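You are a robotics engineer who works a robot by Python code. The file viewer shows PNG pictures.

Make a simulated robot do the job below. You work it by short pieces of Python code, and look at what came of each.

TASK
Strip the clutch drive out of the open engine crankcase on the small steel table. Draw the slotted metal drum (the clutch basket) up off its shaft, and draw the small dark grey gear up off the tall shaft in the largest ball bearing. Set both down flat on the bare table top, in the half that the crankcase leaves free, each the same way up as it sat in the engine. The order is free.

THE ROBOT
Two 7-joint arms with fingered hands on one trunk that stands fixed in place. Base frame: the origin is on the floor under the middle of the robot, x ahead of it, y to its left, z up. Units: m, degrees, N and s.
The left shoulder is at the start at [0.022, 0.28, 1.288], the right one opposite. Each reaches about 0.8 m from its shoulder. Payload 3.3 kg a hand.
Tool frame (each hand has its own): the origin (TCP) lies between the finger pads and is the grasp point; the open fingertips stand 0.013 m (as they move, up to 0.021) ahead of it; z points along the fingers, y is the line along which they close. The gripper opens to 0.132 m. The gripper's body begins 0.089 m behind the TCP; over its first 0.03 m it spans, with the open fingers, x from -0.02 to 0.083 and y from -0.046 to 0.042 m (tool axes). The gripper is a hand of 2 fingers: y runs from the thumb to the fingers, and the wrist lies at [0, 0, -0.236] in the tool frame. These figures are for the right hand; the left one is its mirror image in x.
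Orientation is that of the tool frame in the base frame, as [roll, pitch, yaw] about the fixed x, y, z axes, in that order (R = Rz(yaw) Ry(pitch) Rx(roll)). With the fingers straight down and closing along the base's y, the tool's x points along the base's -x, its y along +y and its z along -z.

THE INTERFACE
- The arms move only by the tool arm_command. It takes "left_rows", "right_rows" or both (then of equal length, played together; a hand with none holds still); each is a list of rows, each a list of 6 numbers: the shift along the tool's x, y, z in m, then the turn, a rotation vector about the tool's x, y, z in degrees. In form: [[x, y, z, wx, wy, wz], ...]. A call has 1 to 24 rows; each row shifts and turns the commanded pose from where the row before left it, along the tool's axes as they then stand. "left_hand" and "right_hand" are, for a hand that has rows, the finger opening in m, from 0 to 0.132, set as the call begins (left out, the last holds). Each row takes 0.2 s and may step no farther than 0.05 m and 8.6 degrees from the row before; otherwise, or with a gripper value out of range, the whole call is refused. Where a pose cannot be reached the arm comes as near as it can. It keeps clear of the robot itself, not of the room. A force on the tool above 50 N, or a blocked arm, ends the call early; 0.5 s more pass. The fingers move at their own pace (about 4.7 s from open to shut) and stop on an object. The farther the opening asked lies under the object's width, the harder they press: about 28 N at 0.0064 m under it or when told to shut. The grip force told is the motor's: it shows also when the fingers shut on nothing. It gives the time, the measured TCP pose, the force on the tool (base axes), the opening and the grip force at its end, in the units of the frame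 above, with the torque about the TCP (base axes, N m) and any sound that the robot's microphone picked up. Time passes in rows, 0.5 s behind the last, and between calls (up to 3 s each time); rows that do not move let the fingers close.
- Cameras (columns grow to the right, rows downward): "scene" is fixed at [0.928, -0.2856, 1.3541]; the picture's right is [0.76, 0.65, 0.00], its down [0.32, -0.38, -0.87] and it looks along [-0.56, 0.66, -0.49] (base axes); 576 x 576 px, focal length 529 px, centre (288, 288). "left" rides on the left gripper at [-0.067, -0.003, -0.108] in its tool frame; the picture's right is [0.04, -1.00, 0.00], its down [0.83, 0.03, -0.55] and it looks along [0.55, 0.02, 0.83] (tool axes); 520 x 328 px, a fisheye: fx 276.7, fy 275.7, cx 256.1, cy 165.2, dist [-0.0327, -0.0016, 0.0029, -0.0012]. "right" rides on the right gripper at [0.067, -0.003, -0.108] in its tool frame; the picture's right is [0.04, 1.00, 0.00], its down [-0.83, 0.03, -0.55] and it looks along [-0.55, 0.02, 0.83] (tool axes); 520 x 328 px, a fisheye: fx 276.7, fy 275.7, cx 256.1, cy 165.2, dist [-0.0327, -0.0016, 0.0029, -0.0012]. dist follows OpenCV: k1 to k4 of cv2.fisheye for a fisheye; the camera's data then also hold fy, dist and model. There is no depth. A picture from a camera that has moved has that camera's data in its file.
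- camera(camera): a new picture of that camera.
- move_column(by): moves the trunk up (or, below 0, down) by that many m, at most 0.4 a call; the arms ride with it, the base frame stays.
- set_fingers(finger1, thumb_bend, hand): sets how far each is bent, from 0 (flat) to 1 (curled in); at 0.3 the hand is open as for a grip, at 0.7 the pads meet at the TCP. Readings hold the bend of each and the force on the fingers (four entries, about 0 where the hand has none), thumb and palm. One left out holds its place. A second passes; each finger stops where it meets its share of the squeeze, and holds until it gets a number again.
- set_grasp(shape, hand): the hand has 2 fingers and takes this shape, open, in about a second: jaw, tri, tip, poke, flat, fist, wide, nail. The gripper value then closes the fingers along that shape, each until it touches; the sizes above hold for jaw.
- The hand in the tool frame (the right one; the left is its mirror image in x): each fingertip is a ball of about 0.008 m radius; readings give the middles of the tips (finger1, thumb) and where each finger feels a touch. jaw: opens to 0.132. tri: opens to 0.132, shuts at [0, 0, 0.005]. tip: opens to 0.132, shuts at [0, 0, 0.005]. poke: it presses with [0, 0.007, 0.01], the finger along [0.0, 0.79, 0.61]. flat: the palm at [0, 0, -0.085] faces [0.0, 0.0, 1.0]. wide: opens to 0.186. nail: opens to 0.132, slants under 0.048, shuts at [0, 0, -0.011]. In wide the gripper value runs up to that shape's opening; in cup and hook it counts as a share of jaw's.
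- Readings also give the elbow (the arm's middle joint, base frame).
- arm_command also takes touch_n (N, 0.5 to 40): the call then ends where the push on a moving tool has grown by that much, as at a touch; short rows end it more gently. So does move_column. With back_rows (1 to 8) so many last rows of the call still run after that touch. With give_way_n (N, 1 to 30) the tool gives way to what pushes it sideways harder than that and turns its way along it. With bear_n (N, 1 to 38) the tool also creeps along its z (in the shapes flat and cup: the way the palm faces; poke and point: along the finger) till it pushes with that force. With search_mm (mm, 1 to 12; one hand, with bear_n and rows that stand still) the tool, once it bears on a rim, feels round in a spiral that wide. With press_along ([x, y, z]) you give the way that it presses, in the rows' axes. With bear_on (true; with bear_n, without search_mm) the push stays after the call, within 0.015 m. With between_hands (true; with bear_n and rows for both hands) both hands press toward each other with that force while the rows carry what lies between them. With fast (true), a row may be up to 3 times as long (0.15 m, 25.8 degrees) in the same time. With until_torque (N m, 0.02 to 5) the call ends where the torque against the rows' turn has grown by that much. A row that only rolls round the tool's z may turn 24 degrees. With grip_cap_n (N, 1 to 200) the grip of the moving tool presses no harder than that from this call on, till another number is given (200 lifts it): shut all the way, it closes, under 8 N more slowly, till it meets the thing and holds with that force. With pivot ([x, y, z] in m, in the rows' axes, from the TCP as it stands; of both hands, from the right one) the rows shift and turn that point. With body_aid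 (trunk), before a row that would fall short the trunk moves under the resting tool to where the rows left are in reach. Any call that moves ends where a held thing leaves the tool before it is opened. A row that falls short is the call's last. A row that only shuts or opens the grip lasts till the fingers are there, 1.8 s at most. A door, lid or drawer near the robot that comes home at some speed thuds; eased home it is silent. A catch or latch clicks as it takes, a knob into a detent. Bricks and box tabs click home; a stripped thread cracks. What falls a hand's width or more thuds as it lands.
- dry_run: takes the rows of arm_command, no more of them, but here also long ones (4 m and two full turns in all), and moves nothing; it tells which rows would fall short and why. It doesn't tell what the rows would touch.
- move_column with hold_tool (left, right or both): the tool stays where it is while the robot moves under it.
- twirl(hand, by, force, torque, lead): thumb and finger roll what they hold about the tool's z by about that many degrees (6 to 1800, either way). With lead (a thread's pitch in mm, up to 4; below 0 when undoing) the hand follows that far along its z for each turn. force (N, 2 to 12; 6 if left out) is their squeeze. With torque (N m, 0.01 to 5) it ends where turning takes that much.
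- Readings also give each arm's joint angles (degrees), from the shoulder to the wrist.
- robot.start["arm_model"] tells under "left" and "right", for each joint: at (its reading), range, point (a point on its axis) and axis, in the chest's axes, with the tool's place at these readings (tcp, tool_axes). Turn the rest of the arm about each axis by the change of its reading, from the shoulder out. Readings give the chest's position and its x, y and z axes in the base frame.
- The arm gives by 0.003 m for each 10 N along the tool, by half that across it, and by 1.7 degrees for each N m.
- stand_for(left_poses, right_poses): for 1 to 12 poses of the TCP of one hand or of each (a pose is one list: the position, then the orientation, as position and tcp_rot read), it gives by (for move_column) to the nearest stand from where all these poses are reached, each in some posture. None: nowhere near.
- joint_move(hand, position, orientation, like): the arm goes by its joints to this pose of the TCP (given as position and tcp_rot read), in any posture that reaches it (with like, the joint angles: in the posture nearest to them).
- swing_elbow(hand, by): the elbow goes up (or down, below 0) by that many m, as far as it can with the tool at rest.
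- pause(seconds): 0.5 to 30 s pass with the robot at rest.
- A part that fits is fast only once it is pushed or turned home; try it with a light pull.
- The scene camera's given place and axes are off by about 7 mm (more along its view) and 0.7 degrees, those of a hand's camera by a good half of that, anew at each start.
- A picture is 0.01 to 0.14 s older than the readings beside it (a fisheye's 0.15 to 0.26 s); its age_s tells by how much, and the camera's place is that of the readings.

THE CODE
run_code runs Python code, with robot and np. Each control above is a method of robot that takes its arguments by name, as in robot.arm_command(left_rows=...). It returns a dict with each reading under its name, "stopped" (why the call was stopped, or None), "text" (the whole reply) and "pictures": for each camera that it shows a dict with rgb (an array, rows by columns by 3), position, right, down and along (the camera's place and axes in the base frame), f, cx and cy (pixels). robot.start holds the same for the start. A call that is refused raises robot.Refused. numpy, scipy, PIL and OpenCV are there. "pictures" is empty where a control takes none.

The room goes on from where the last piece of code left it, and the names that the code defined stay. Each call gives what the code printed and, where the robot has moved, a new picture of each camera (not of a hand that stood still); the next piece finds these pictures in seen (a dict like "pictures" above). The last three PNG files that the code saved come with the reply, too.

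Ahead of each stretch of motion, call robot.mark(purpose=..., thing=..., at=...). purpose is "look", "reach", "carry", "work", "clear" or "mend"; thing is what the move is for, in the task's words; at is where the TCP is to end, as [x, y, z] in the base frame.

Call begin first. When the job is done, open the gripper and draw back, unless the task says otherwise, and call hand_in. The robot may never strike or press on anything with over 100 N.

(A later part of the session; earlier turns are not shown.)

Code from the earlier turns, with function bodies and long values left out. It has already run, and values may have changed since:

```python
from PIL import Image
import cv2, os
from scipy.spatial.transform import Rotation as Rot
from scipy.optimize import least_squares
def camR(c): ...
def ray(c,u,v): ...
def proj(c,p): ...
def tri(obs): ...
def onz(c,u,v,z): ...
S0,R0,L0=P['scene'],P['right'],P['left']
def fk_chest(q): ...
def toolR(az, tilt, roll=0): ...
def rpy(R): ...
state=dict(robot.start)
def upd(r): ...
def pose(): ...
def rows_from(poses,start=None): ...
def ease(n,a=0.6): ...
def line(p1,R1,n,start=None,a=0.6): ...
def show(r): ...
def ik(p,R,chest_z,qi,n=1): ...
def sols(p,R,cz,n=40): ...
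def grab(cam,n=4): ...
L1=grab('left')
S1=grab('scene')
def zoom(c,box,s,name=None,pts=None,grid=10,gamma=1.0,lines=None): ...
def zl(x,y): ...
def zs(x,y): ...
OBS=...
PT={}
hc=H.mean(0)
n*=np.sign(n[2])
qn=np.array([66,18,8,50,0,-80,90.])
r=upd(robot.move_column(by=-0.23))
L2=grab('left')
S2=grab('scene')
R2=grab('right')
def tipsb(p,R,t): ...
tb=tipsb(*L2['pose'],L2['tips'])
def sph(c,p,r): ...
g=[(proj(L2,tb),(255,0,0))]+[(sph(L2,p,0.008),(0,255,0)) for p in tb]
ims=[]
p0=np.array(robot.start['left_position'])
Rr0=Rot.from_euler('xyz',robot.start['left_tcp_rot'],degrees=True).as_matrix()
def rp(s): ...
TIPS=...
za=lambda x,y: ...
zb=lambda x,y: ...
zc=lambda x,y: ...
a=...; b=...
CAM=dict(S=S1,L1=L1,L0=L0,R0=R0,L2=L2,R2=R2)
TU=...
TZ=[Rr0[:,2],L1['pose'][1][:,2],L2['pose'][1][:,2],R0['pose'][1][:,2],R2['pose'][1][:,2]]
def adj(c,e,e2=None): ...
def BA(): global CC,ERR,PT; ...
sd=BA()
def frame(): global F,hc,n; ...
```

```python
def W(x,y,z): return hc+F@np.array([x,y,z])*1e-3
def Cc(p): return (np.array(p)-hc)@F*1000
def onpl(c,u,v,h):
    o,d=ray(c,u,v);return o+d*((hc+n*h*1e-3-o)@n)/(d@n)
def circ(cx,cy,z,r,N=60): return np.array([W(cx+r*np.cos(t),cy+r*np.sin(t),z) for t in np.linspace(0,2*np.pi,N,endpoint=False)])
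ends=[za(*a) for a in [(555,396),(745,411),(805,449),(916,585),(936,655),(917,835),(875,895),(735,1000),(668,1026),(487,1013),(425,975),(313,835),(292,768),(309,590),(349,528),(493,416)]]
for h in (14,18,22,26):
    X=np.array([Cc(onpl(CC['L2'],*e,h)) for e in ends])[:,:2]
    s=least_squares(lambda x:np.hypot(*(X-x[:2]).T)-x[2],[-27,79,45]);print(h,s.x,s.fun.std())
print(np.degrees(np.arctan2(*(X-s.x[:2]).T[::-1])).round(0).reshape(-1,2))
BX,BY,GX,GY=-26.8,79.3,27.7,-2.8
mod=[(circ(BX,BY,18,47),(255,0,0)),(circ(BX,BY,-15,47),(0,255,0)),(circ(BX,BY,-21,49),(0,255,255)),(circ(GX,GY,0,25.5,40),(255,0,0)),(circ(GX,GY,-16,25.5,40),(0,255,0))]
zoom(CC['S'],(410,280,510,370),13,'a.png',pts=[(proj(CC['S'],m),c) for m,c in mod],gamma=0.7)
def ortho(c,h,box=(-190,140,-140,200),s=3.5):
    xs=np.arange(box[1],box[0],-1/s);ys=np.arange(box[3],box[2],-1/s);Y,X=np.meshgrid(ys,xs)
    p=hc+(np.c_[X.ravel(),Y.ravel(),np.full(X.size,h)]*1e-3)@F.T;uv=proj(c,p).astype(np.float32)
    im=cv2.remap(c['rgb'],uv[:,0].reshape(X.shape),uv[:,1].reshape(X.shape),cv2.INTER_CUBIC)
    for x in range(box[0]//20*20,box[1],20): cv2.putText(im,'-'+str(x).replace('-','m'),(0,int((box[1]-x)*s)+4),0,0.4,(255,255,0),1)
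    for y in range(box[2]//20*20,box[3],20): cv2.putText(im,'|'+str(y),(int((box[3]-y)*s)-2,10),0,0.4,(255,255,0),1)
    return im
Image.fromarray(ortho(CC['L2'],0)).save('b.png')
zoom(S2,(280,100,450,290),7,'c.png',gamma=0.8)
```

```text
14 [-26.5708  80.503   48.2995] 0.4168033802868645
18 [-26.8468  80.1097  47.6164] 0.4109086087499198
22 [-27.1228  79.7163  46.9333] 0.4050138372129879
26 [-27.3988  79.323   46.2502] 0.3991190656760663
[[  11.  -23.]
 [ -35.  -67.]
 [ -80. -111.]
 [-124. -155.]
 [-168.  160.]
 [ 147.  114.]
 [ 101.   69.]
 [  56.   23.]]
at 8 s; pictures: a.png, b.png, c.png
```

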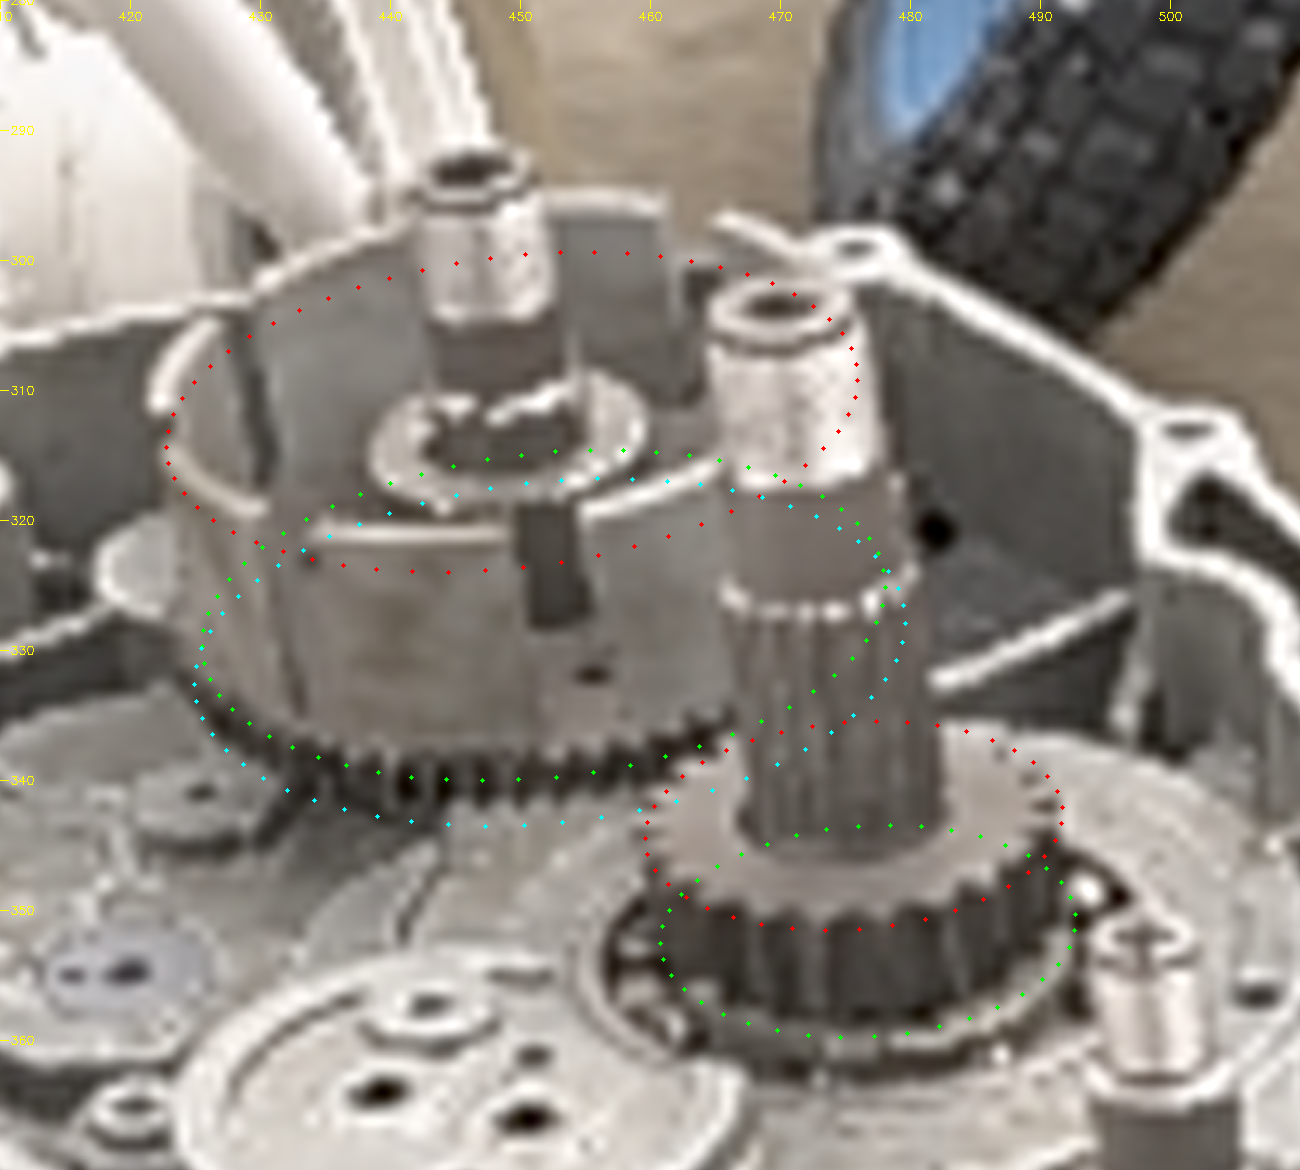

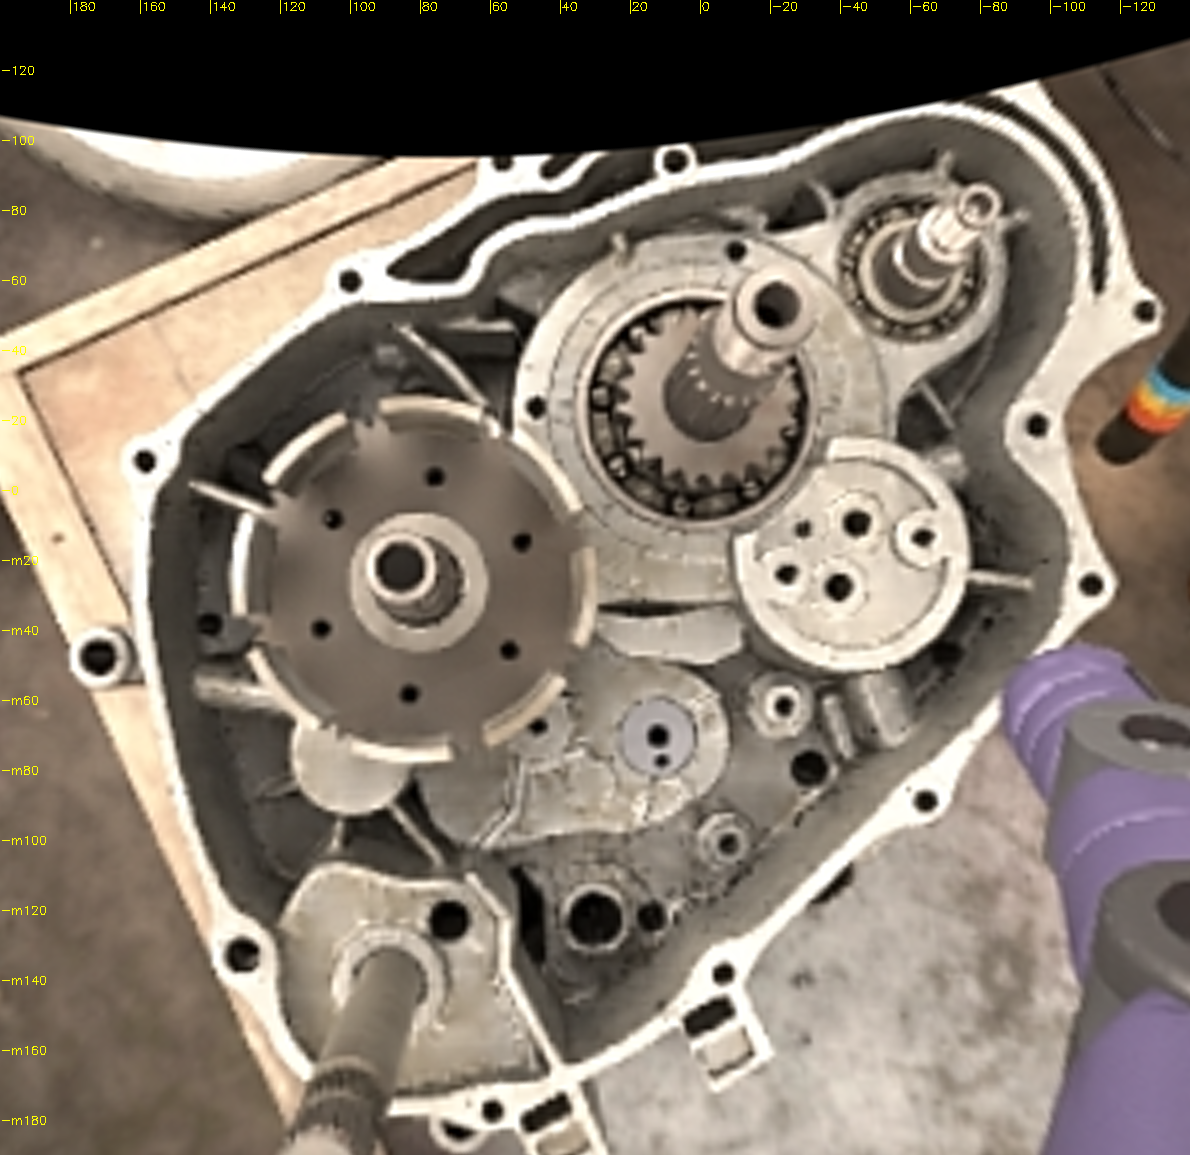

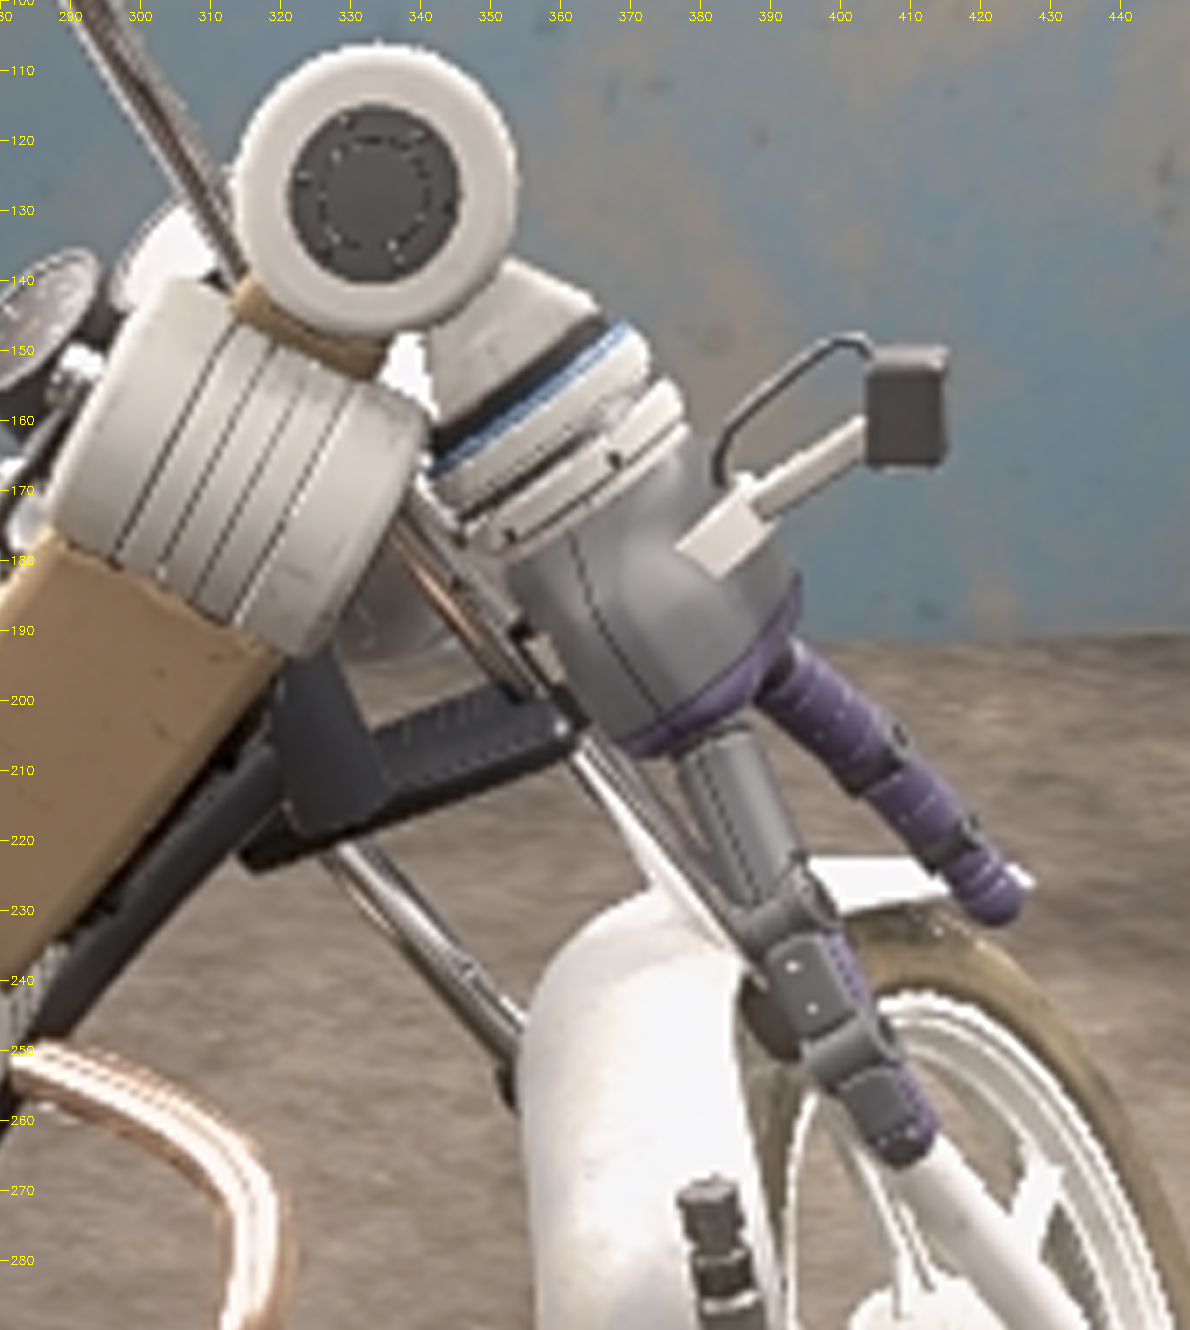

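```python
def topm(c,z,box=(0.15,1.0,-0.05,0.85),s=1100):
    xs=np.arange(box[1],box[0],-1/s);ys=np.arange(box[3],box[2],-1/s);Y,X=np.meshgrid(ys,xs)
    uv=proj(c,np.c_[X.ravel(),Y.ravel(),np.full(X.size,z)]).astype(np.float32)
    im=cv2.remap(c['rgb'],uv[:,0].reshape(X.shape),uv[:,1].reshape(X.shape),cv2.INTER_CUBIC)
    return im
def grid(im,box=(0.15,1.0,-0.05,0.85),s=1100,circs=()):
    im=im.copy()
    for x in np.arange(0,1.01,0.1):
        v=int((box[1]-x)*s);cv2.line(im,(0,v),(3000,v),(255,255,0),1);cv2.putText(im,'x%.1f'%x,(0,v-3),0,0.45,(255,255,0),1)
    for y in np.arange(0,1.01,0.1):
        u=int((box[3]-y)*s);cv2.line(im,(u,0),(u,3000),(255,255,0),1);cv2.putText(im,'y%.1f'%y,(u+2,12),0,0.45,(255,255,0),1)
    for x,y,r in circs: cv2.circle(im,(int((box[3]-y)*s),int((box[1]-x)*s)),int(r*s),(0,255,0),2)
    return im
cs=[(0.475,0.338,0.049),(0.565,0.272,0.026)]
Image.fromarray(grid(topm(CC['S'],0.663),circs=cs)).save('a.png');Image.fromarray(grid(topm(CC['L1'],0.663),circs=cs)).save('b.png')
bx=(0.42,0.54,0.29,0.38)
def hp(im):
    g=im.astype(np.float32).mean(2);return cv2.GaussianBlur(g,(0,0),1.5)-cv2.GaussianBlur(g,(0,0),8)
for z in np.arange(0.654,0.674,0.002):
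    a,b,c=[hp(topm(CC[k],z,bx,1000)).ravel() for k in ('S','L1','L2')];print(round(z,3),np.corrcoef([a,b,c])[0,1:])
```

```text
0.654 [0.1047 0.0877]
0.656 [0.4358 0.3416]
0.658 [0.8159 0.6643]
0.66 [0.9017 0.7239]
0.662 [0.617  0.4247]
0.664 [0.2477 0.1219]
0.666 [0.0462 0.0292]
0.668 [0.0287 0.0574]
0.67 [0.0874 0.1126]
0.672 [0.1338 0.1469]
0.674 [0.1337 0.1412]
at 8 s; pictures: a.png, b.png
```

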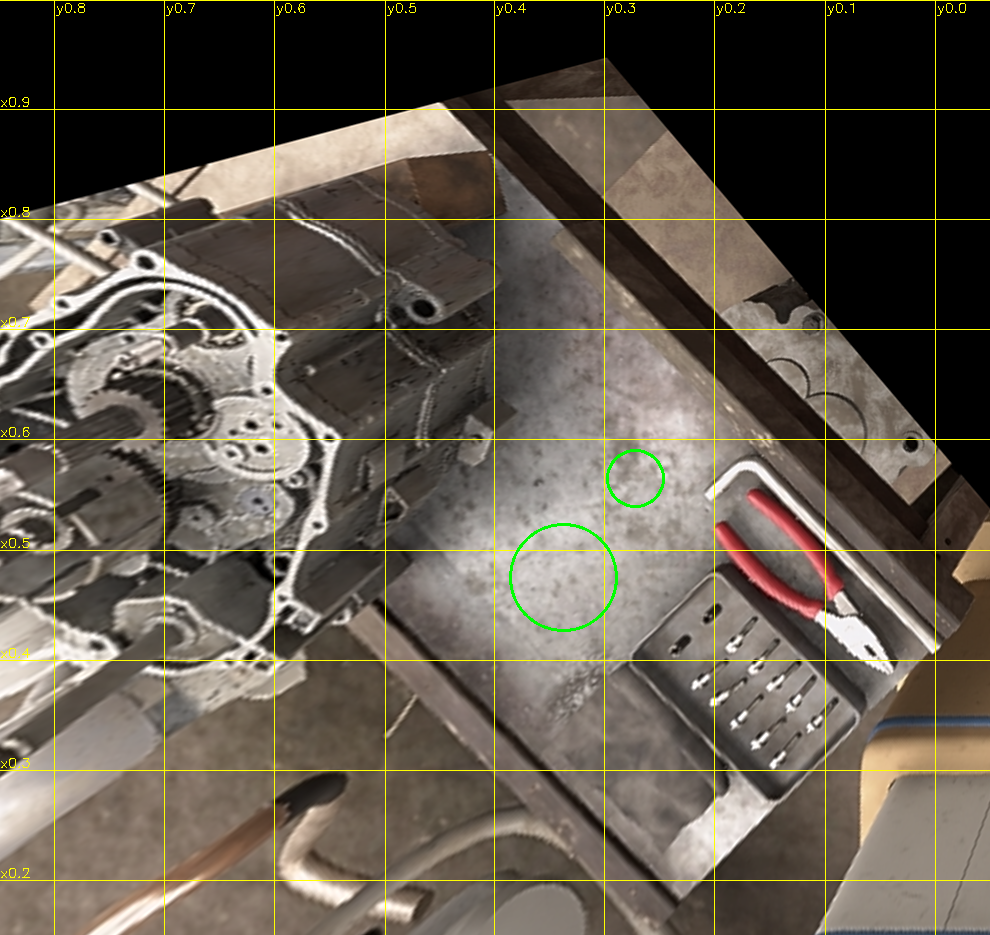

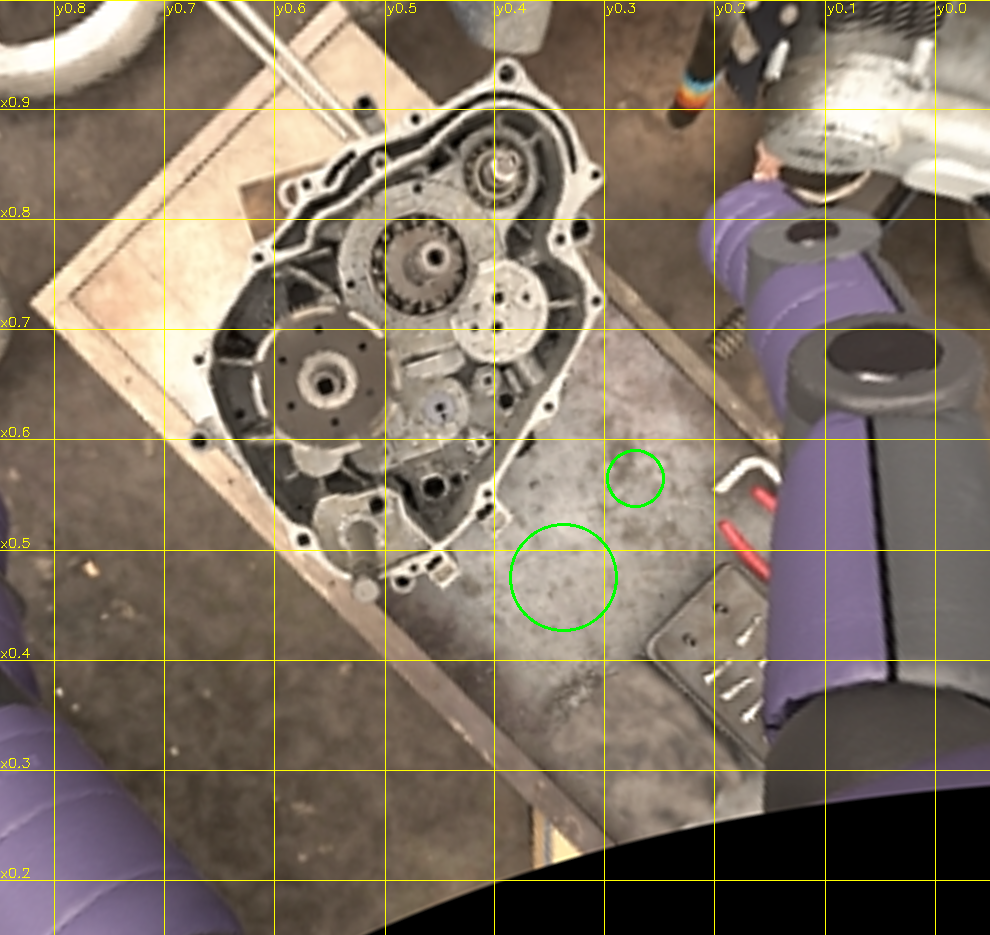

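```python
def graspR(ang,phi):
    a,f=np.radians(ang),np.radians(phi)
    y=F@[np.cos(a),np.sin(a),0];h=F@[np.sin(a),-np.cos(a),0];z=-n*np.cos(f)+h*np.sin(f)
    return np.c_[np.cross(y,z),y,z]
RB=graspR(85,16);print(rpy(RB))
BX,BY=-26.9,79.3
way=[(W(BX-1,BY,53),RB),(W(BX,BY,12),RB),(W(BX,BY,97),RB),(np.array([0.53,0.41,0.90]),toolR(8,28)),(np.array([0.47,0.345,0.82]),toolR(8,20)),(np.array([0.465,0.34,0.75]),toolR(8,16)),(np.array([0.465,0.34,0.69]),toolR(8,16))]
q=np.array(state['left_joint angles'])
for p,R in way:
    q,e,pts=ik(p,R,state['chest position'][2],q);print(p,q.round(0),round(e,2),pts[3])
print(robot.dry_run(left_rows=rows_from(way))['text'])
for phi in (16,20,24,28):
    q,e,pts=ik(W(GX,GY,-2),graspR(90,phi),state['chest position'][2],qn);print(phi,q.round(0),round(e,2))
```

```text
[np.float64(178.38723521323055), np.float64(31.852148380694125), np.float64(-169.5358548033563)]
[0.6132 0.53   0.8788] [ 66.  19.  15.  62.  17. -94.  59.] 0.0 [0.2908 0.3799 0.9498]
[0.6249 0.5334 0.8396] [ 65.  17.  18.  57.  16. -87.  59.] 0.0 [0.2897 0.3748 0.9427]
[0.6025 0.5269 0.9214] [  70.   20.   12.   66.   17. -101.   61.] 0.0 [0.2938 0.3871 0.9652]
[0.53 0.41 0.9 ] [  49.    8.   14.  104.    0. -114.   81.] 27.14 [0.2567 0.3286 0.8686]
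[0.47  0.345 0.82 ] [  30.    3.    8.  119.    0. -114.   89.] 37.44 [0.1848 0.3013 0.8041]
[0.465 0.34  0.75 ] [  28.    3.    7.  110.    0. -114.   90.] 13.79 [0.1783 0.2997 0.8002]
[0.465 0.34  0.69 ] [  25.    3.    7.  103.    0. -108.   90.] 0.0 [0.1631 0.2976 0.7923]
left hand would fall short: row 4, 5, 6, 7 (row 4: joint 6 at its end (1 is at the shoulder); short by 0.056 m and 2.0 degrees; another posture of the arm reaches the last pose; with body_aid the robot looks for a place from which the rows are in reach)
left fingertips at the last pose, as now bent (base frame): [[0.457, 0.414, 0.684], [0.478, 0.267, 0.684]]
16 [ 87.  16.   2.  12.  -0. -62.  90.] 2.45
20 [ 76.  15.   5.  33.   0. -69.  90.] 0.0
24 [ 69.  15.   7.  44.  -0. -69.  90.] 0.0
28 [ 64.  14.   8.  51.  -0. -68.  91.] 0.0
at 8 s; pictures: scene
```

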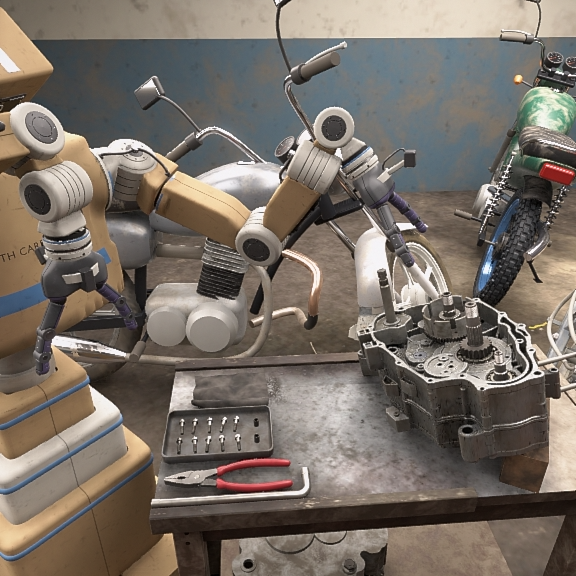

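```python
def chk(way,dry=True):
    q=np.array(state['left_joint angles'])
    for p,R in way:
        q,e,pts=ik(p,R,state['chest position'][2],q);print(np.array(p),q.round(0),round(e,2),pts[3])
    if dry: print(robot.dry_run(left_rows=rows_from(way))['text'])
A=np.array
RB=graspR(85,22)
chk([(W(BX-1,BY,53),RB),(W(BX,BY,12),RB),(W(BX,BY,97),RB),(A([0.575,0.43,0.915]),toolR(8,36)),(A([0.555,0.32,0.87]),toolR(5,33)),(A([0.545,0.29,0.80]),toolR(5,27)),(A([0.545,0.29,0.74]),toolR(5,22)),(A([0.545,0.29,0.69]),toolR(5,22))])
RG=graspR(90,28)
chk([(W(GX-15,GY,40),RG),(W(GX,GY,-2),RG),(W(GX,GY,100),RG),(A([0.59,0.40,0.92]),toolR(12,44)),(A([0.50,0.35,0.84]),toolR(10,40)),(A([0.46,0.35,0.77]),toolR(10,33)),(A([0.45,0.355,0.71]),toolR(10,28)),(A([0.45,0.355,0.67]),toolR(10,28))])
```

```text
[0.6132 0.53   0.8788] [ 61.  16.  19.  71.  18. -92.  57.] 0.0 [0.283  0.3694 0.9249]
[0.6249 0.5334 0.8396] [ 60.  14.  23.  66.  16. -84.  56.] 0.0 [0.2812 0.3623 0.9171]
[0.6025 0.5269 0.9214] [ 64.  18.  16.  75.  17. -99.  59.] 0.0 [0.287  0.3788 0.94  ]
[0.575 0.43  0.915] [  56.   14.    7.   93.   19. -111.   68.] 0.0 [0.2748 0.3536 0.9019]
[0.555 0.32  0.87 ] [  48.   10.   -8.  103.   21. -114.   81.] 0.0 [0.2544 0.325  0.865 ]
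[0.545 0.29  0.8  ] [  42.    7.  -12.   99.   21. -110.   85.] 0.0 [0.2341 0.3118 0.8417]
[0.545 0.29  0.74 ] [  39.    5.  -10.   91.   21. -104.   83.] 0.0 [0.2235 0.2995 0.831 ]
[0.545 0.29  0.69 ] [ 35.   3.  -7.  86.  21. -95.  81.] 0.0 [0.2063 0.2889 0.8172]
every row is in reach
left fingertips at the last pose, as now bent (base frame): [[0.541, 0.365, 0.684], [0.554, 0.217, 0.684]]
[0.6769 0.4629 0.8774] [ 63.  10.   9.  64.  18. -78.  72.] 0.0 [0.2944 0.3356 0.928 ]
[0.7018 0.4701 0.8412] [ 66.  10.  12.  50.  14. -67.  74.] 0.0 [0.3007 0.3353 0.9415]
[0.6749 0.4624 0.9392] [ 70.  13.   5.  64.  18. -86.  75.] 0.0 [0.3061 0.3457 0.9611]
[0.59 0.4  0.92] [  51.   13.    0.  100.   20. -104.   79.] 0.0 [0.2632 0.3451 0.8818]
[0.5  0.35 0.84] [  30.   15.   -5.  123.   20. -109.   87.] 0.0 [0.1848 0.3503 0.8132]
[0.46 0.35 0.77] [  20.   13.   -4.  124.   22. -107.   85.] 0.0 [0.137  0.3451 0.7886]
[0.45  0.355 0.71 ] [  15.    9.   -1.  118.   23. -101.   80.] 0.0 [0.115  0.327  0.7777]
[0.45  0.355 0.67 ] [ 11.   5.   2. 113.  22. -92.  76.] 0.0 [0.0989 0.3067 0.771 ]
every row is in reach
left fingertips at the last pose, as now bent (base frame): [[0.44, 0.429, 0.664], [0.466, 0.283, 0.664]]
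at 8 s; pictures: scene
```

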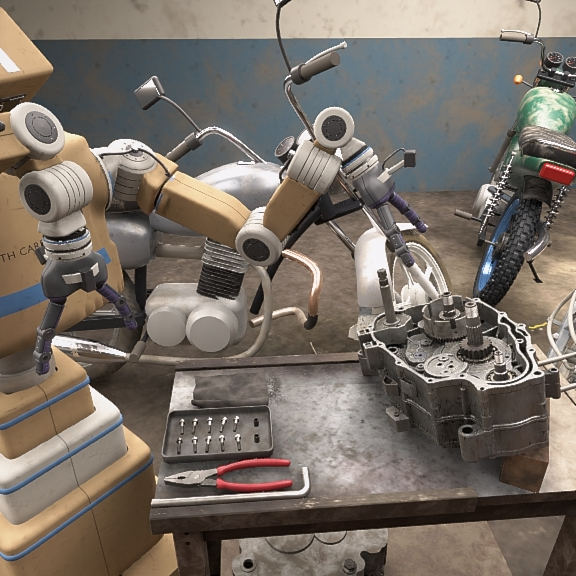

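```python
robot.mark(purpose="reach",thing="clutch basket",at=[float(a) for a in W(BX,BY,12)])
tgt=W(BX,BY,52)
r=upd(robot.arm_command(left_rows=rows_from(line(tgt,RB,6)),left_hand=0.114));show(r);print(tgt,rpy(RB))
L3=grab('left');S3=grab('scene');L3['pose']=pose();L3['tips']=state['left_fingertips']
c3=adj(L3,ERR['L']);t3=tipsb(*L3['pose'],L3['tips'])
print([Cc(t) for t in t3])
zoom(c3,(110,20,410,300),4.2,'a.png',pts=[(proj(c3,circ(BX,BY,25,46.4)),(255,0,0)),(proj(c3,A(list(PT.values()))),(0,255,0))]+[(sph(c3,p,0.008),(0,255,255)) for p in t3],grid=20)
zoom(CC['S'],(330,170,520,370),6,'b.png',pts=[(sph(CC['S'],p,0.008),(0,255,255)) for p in t3],gamma=0.8)
```

```text
stopped None
time 10.0
left_position [0.6151, 0.5298, 0.8768]
left_tcp_rot [178.6, 37.6, -169.5]
left_contact_force [-0.6, -0.9, -0.2]
left_torque [0.0, 0.01, -0.03]
left_finger_gap 0.1121
left_finger_force 0.1
left_finger forces [0.0, 0.1, 0.0, 0.1, 0.1, 0.0]
left_fingertips [[-0.0002, 0.0646, 0.0061], [0.0003, -0.0652, 0.0052]]
left_joint angles [61.6, 16.1, 17.6, 71.5, 24.2, -92.7, 52.2]
left_elbow [0.2851, 0.3698, 0.9283]
chest position [0.0219, 0.0021, 1.056]
+ left joints allow a turn about the tool's z of [340.0, -260.0]
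[0.6143 0.5303 0.8781] [np.float64(178.26508429747332), np.float64(37.849596260215954), np.float64(-169.7493208547199)]
[array([-18.7597, 142.722 ,  44.7148]), array([-30.6219,  13.4666,  45.9096])]
at 10 s; pictures: scene, left, a.png, b.png
```

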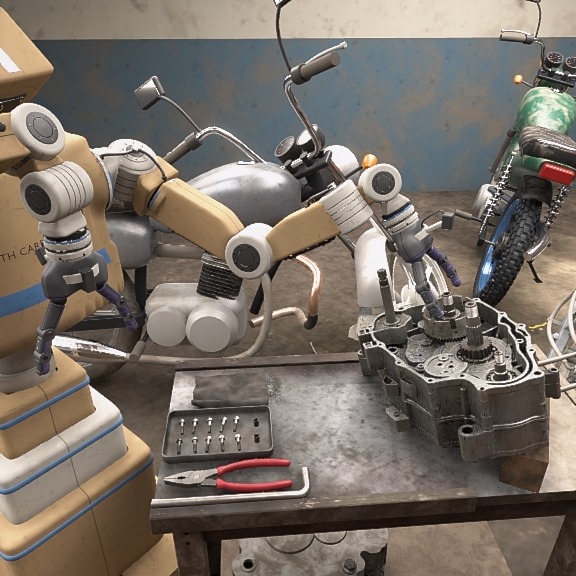

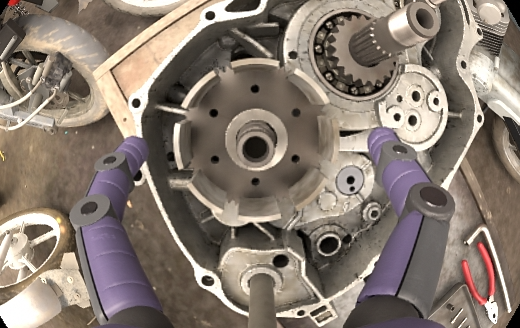

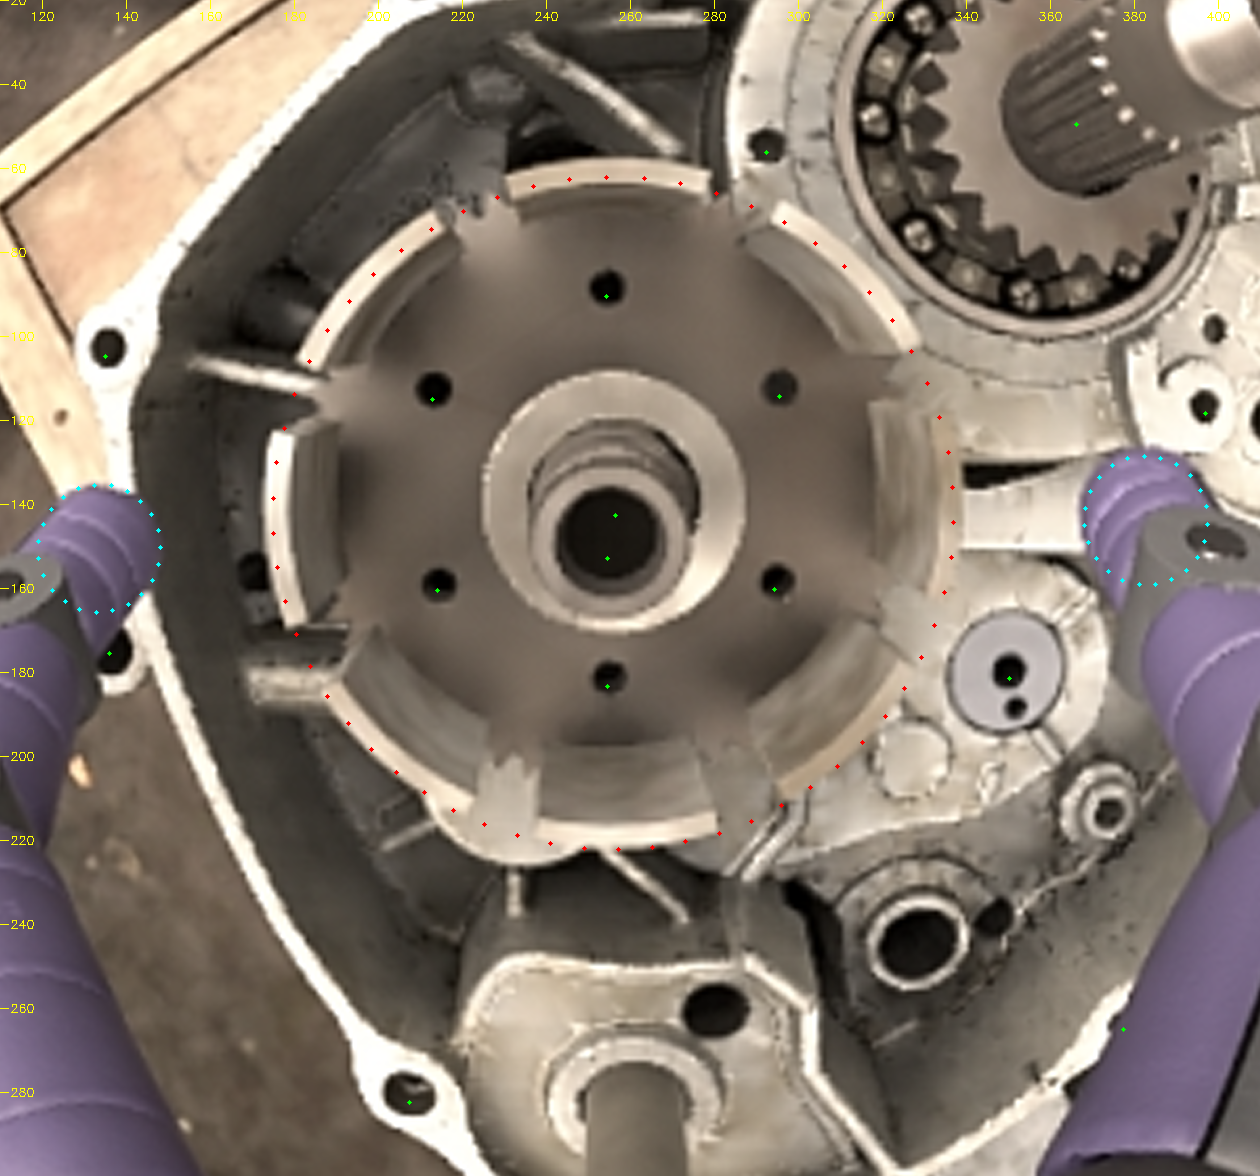

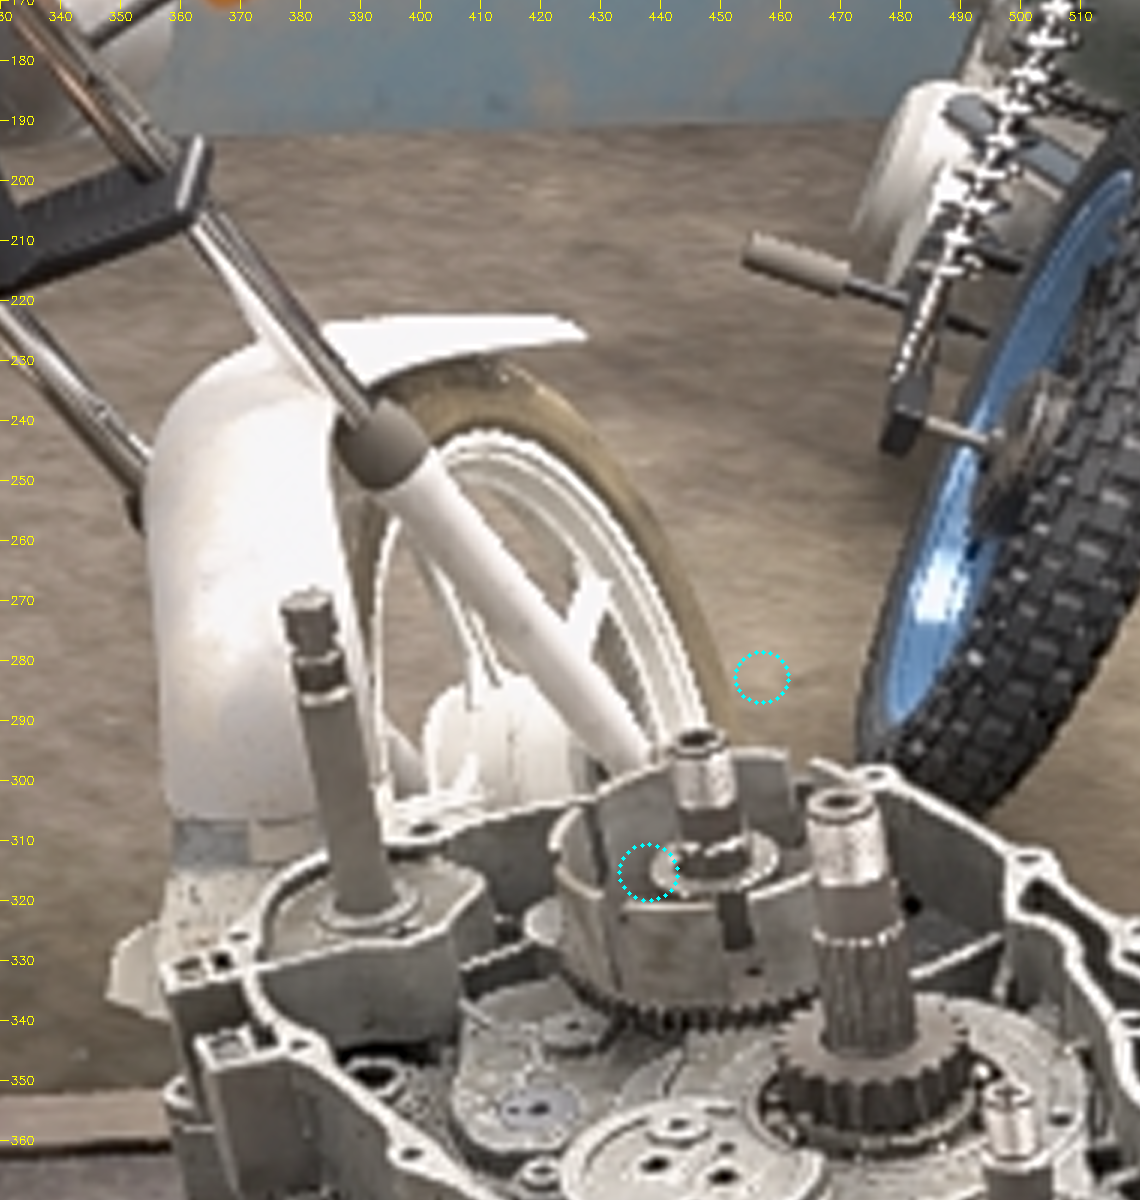

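```python
z3=lambda x,y:(110+x/4.2,20+y/4.2)
for k,uv in dict(h1=(408,1093),h2=(107,347),btop=(608,538),hub=(614,501),f0=(607,287),f1=(780,387),f2=(778,580),f3=(609,676),f4=(439,584),f5=(434,389),q1=(1009,669),q3=(765,144),p4=(1204,406)).items(): OBS[k]['L3']=z3(*uv)
CAM['L3']=L3
sd=BA();frame()
for k in ['btop','hub','ctop','gear','ktop','q2','q3','p4']+['f%d'%i for i in range(6)]: print(k,PT[k],Cc(PT[k]).round(1))
print(np.mean([Cc(PT['f%d'%i]) for i in range(6)],0))
p,R=L3['pose'];print(R.T@(L3['position']-p))
def intool(c,pose_,u,v,x):
    p,R=pose_;o,d=ray(c,u,v);o=R.T@(o-p);d=R.T@d;return (o+d*(x-o[0])/d[0])*1000
for uv in [(110.5,160),(399.5,148.7),(89,207),(427,196)]: print(intool(c3,L3['pose'],*uv,-0.0095))
s3=dict(CC['S']);s3['rgb']=S3['rgb']
zoom(s3,(330,170,520,370),6,'b.png',pts=[(sph(s3,p,0.008),(0,255,255)) for p in t3],gamma=0.8)
```

```text
rms 0.4802625454422461 3.301087976343524 {'S': array([ 1.0898,  1.2633, -5.8152,  0.3632,  0.225 ,  0.0276]), 'L': array([-1.036 ,  3.1636,  0.0823,  0.164 ,  0.3272, -0.042 ]), 'R': array([-0.5828, -0.8767,  1.8299,  0.16  ,  0.0901,  0.1201])} 0.7826509617242666
[[ 0.043  -0.0176 -0.0048  0.0062  0.0031 -0.004 ]
 [ 1.1481  0.2883  0.4116  0.0079 -0.0627 -0.0209]
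 [-0.1431  0.1541 -0.0445  0.019   0.016  -0.0057]
 [-0.0828  0.3049  0.068   0.033   0.006   0.0132]
 [ 0.2601 -0.1645  0.0061 -0.0263  0.0192  0.0014]
 [ 0.0589 -0.3552 -0.1516 -0.0253  0.0027 -0.0159]
 [-1.0483 -0.1114  0.135  -0.0069 -0.0067  0.0118]]
n [-0.265  -0.0755  0.9613] 15.991434857389981 15.900944823339618 [-0.3 -0.1  0.3  0.2 -0.5  0.2 -0.  -0.2  0.1 -0.1  0.3 -0.1  0.2]
btop [0.6149 0.5306 0.8806] [-26.5  79.5  54.6]
hub [0.6254 0.5332 0.8402] [-27.2  79.1  12.8]
ctop [0.6823 0.464  0.9152] [27.9 -3.  75. ]
gear [0.7016 0.4701 0.8434] [27.5 -2.5  0.4]
ktop [0.4909 0.5047 0.8965] [-143.6   88.5  104.7]
q2 [0.7541 0.4731 0.8389] [ 75.6 -13.9 -18. ]
q3 [0.6951 0.5192 0.8225] [ 28.7  46.6 -21.7]
p4 [0.6654 0.433  0.8168] [-23.  -28.2 -12.7]
f0 [0.6622 0.5411 0.8271] [  5.3  76.7 -10.2]
f1 [0.6512 0.5111 0.8228] [-14.   50.8  -9.2]
f2 [0.6209 0.5062 0.8144] [-45.6  54.4  -8.8]
f3 [0.6008 0.5312 0.8096] [-58.9  84.   -9.9]
f4 [0.6111 0.5611 0.8166] [-39.6 109.9  -8.3]
f5 [0.6411 0.5656 0.8273] [ -7.7 106.   -6.3]
[-26.7441  80.277   -8.7679]
[-0.0679 -0.003  -0.1088]
[ -9.5     64.2225 -17.7728]
[ -9.5    -62.4028 -16.4033]
[ -9.5     59.0357 -48.978 ]
[ -9.5    -59.0076 -48.5672]
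at 10 s; pictures: b.png
```

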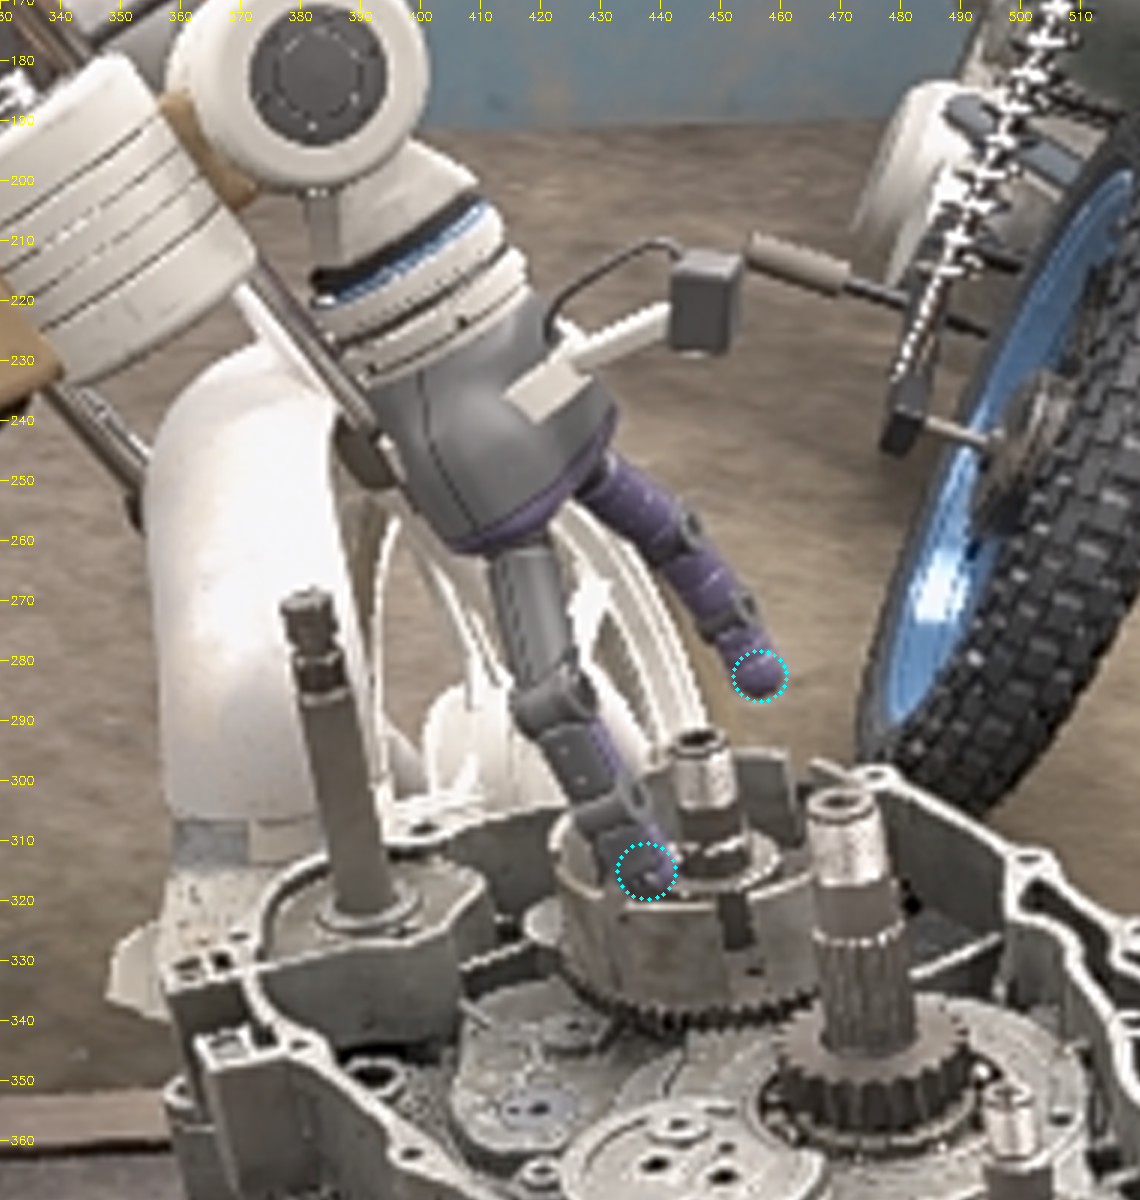

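```python
BX,BY=-26.7,79.5
p,R=pose();p=p+A([-0.0008,-0.0001,0.0001])
tgt=W(BX+0.3,BY,14.5)
r=upd(robot.arm_command(left_rows=rows_from(line(tgt,R,4,start=(p,R)),start=(p,R)),touch_n=8));show(r);print(Cc(pose()[0]))
if not r['stopped']:
    r=upd(robot.arm_command(left_rows=[[0]*6]*2,left_hand=0.0));show(r);print(Cc(pose()[0]))
```

```text
stopped None
time 11.9
left_position [0.6257, 0.5344, 0.8418]
left_tcp_rot [178.5, 37.6, -169.4]
left_contact_force [0.1, 0.0, -0.4]
left_torque [-0.01, -0.01, 0.02]
left_finger_gap 0.1139
left_finger_force 0.1
left_finger forces [0.0, 0.0, 0.2, 0.1, 0.0, 0.0]
left_fingertips [[-0.0003, 0.0647, 0.0043], [0.0, -0.0668, 0.0049]]
left_joint angles [60.7, 14.1, 21.7, 66.3, 22.6, -85.3, 50.7]
left_elbow [0.2843, 0.3618, 0.9217]
chest position [0.0219, 0.0021, 1.056]
+ left joints allow a turn about the tool's z of [360.0, -250.0]
[-26.1577  80.179   14.1463]
stopped None
time 14.1
left_position [0.6261, 0.5344, 0.8418]
left_tcp_rot [178.1, 37.6, -169.6]
left_contact_force [0.7, 0.8, 0.0]
left_torque [0.18, 0.03, 0.06]
left_finger_gap 0.0874
left_finger_force 28.5
left_finger forces [28.8, 0.0, 0.1, 0.1, 28.4, 0.0]
left_fingertips [[0.0003, 0.0514, 0.0057], [-0.0003, -0.0533, 0.0049]]
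left_joint angles [60.6, 14.1, 21.3, 66.3, 22.8, -85.2, 50.9]
left_elbow [0.2843, 0.3618, 0.9217]
chest position [0.022, 0.0021, 1.056]
+ left_mean force [0.36, 0.63, 0.07]
+ left_touch [[0.0009, 0.0468, 0.0057], [0.0003, -0.0491, -0.0022]]
+ right_mean force [0.11, -0.1, 0.05]
+ left joints allow a turn about the tool's z of [360.0, -250.0]
[-25.7878  80.0694  14.0403]
at 14 s; pictures: scene, left
```

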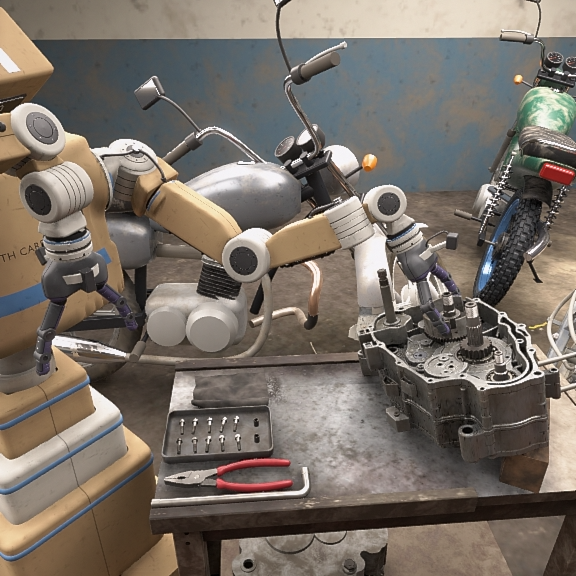

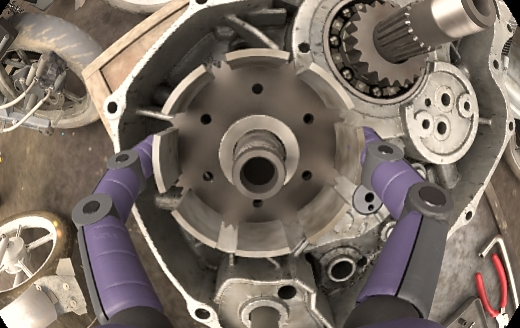

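```python
L4=grab('left');L4['pose']=pose()
p,R=pose()
robot.mark(purpose="work",thing="clutch basket",at=[float(a) for a in p+n*0.087])
r=upd(robot.arm_command(left_rows=rows_from(line(p+n*0.087,R,18,a=0)),touch_n=20));show(r);print(Cc(pose()[0]))
```

```text
stopped None
time 18.1
left_position [0.603, 0.5277, 0.9258]
left_tcp_rot [178.1, 37.6, -169.7]
left_contact_force [-0.2, 0.2, -6.8]
left_torque [-0.01, 0.03, 0.02]
left_finger_gap 0.0873
left_finger_force 27.5
left_finger forces [28.2, 0.0, 0.0, 0.0, 28.4, 0.0]
left_fingertips [[0.0003, 0.0514, 0.0057], [-0.0003, -0.0533, 0.0049]]
left_joint angles [65.1, 19.3, 12.4, 75.0, 25.5, -100.6, 54.1]
left_elbow [0.2912, 0.3829, 0.944]
chest position [0.023, 0.0027, 1.0567]
+ left_touch [[0.0007, 0.0472, 0.0048], [0.0002, -0.0491, -0.0023]]
+ left joints allow a turn about the tool's z of [310.0, -170.0]
[-25.7674  79.9546 101.4158]
at 18 s; pictures: scene, left
```

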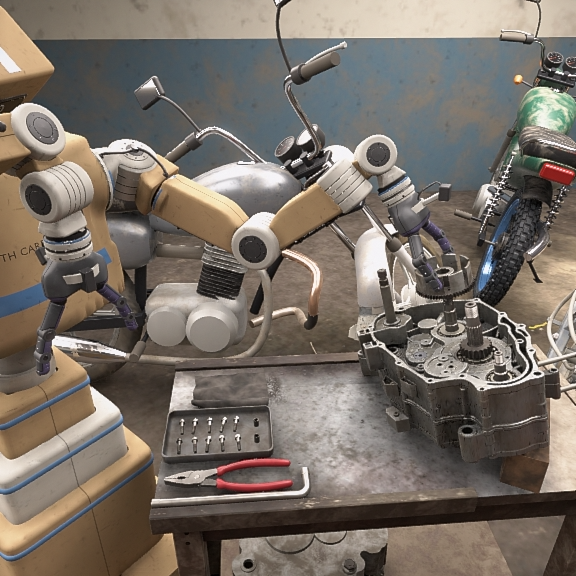

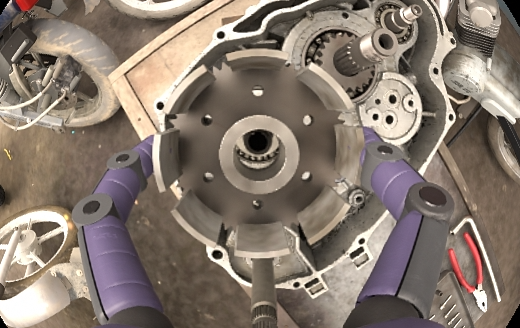

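```python
L5=grab('left');L5['pose']=pose()
def scene():
    s=dict(CC['S']);s['rgb']=grab('scene')['rgb'];return s
s5=scene()
mod=[(circ(BX,BY,25+87,46.4),(255,0,0)),(circ(BX,BY,-17+87,48),(0,255,0)),(circ(BX,BY,54.7,8,16),(0,255,255))]
zoom(s5,(400,235,500,350),11,'a.png',pts=[(proj(s5,m),c) for m,c in mod],gamma=0.7)
Image.fromarray(np.hstack([zoom(c,(140,40,380,270),3.2,grid=20) for c in (L4,L5)])).save('b.png')
```

```text
at 18 s; pictures: a.png, b.png
```

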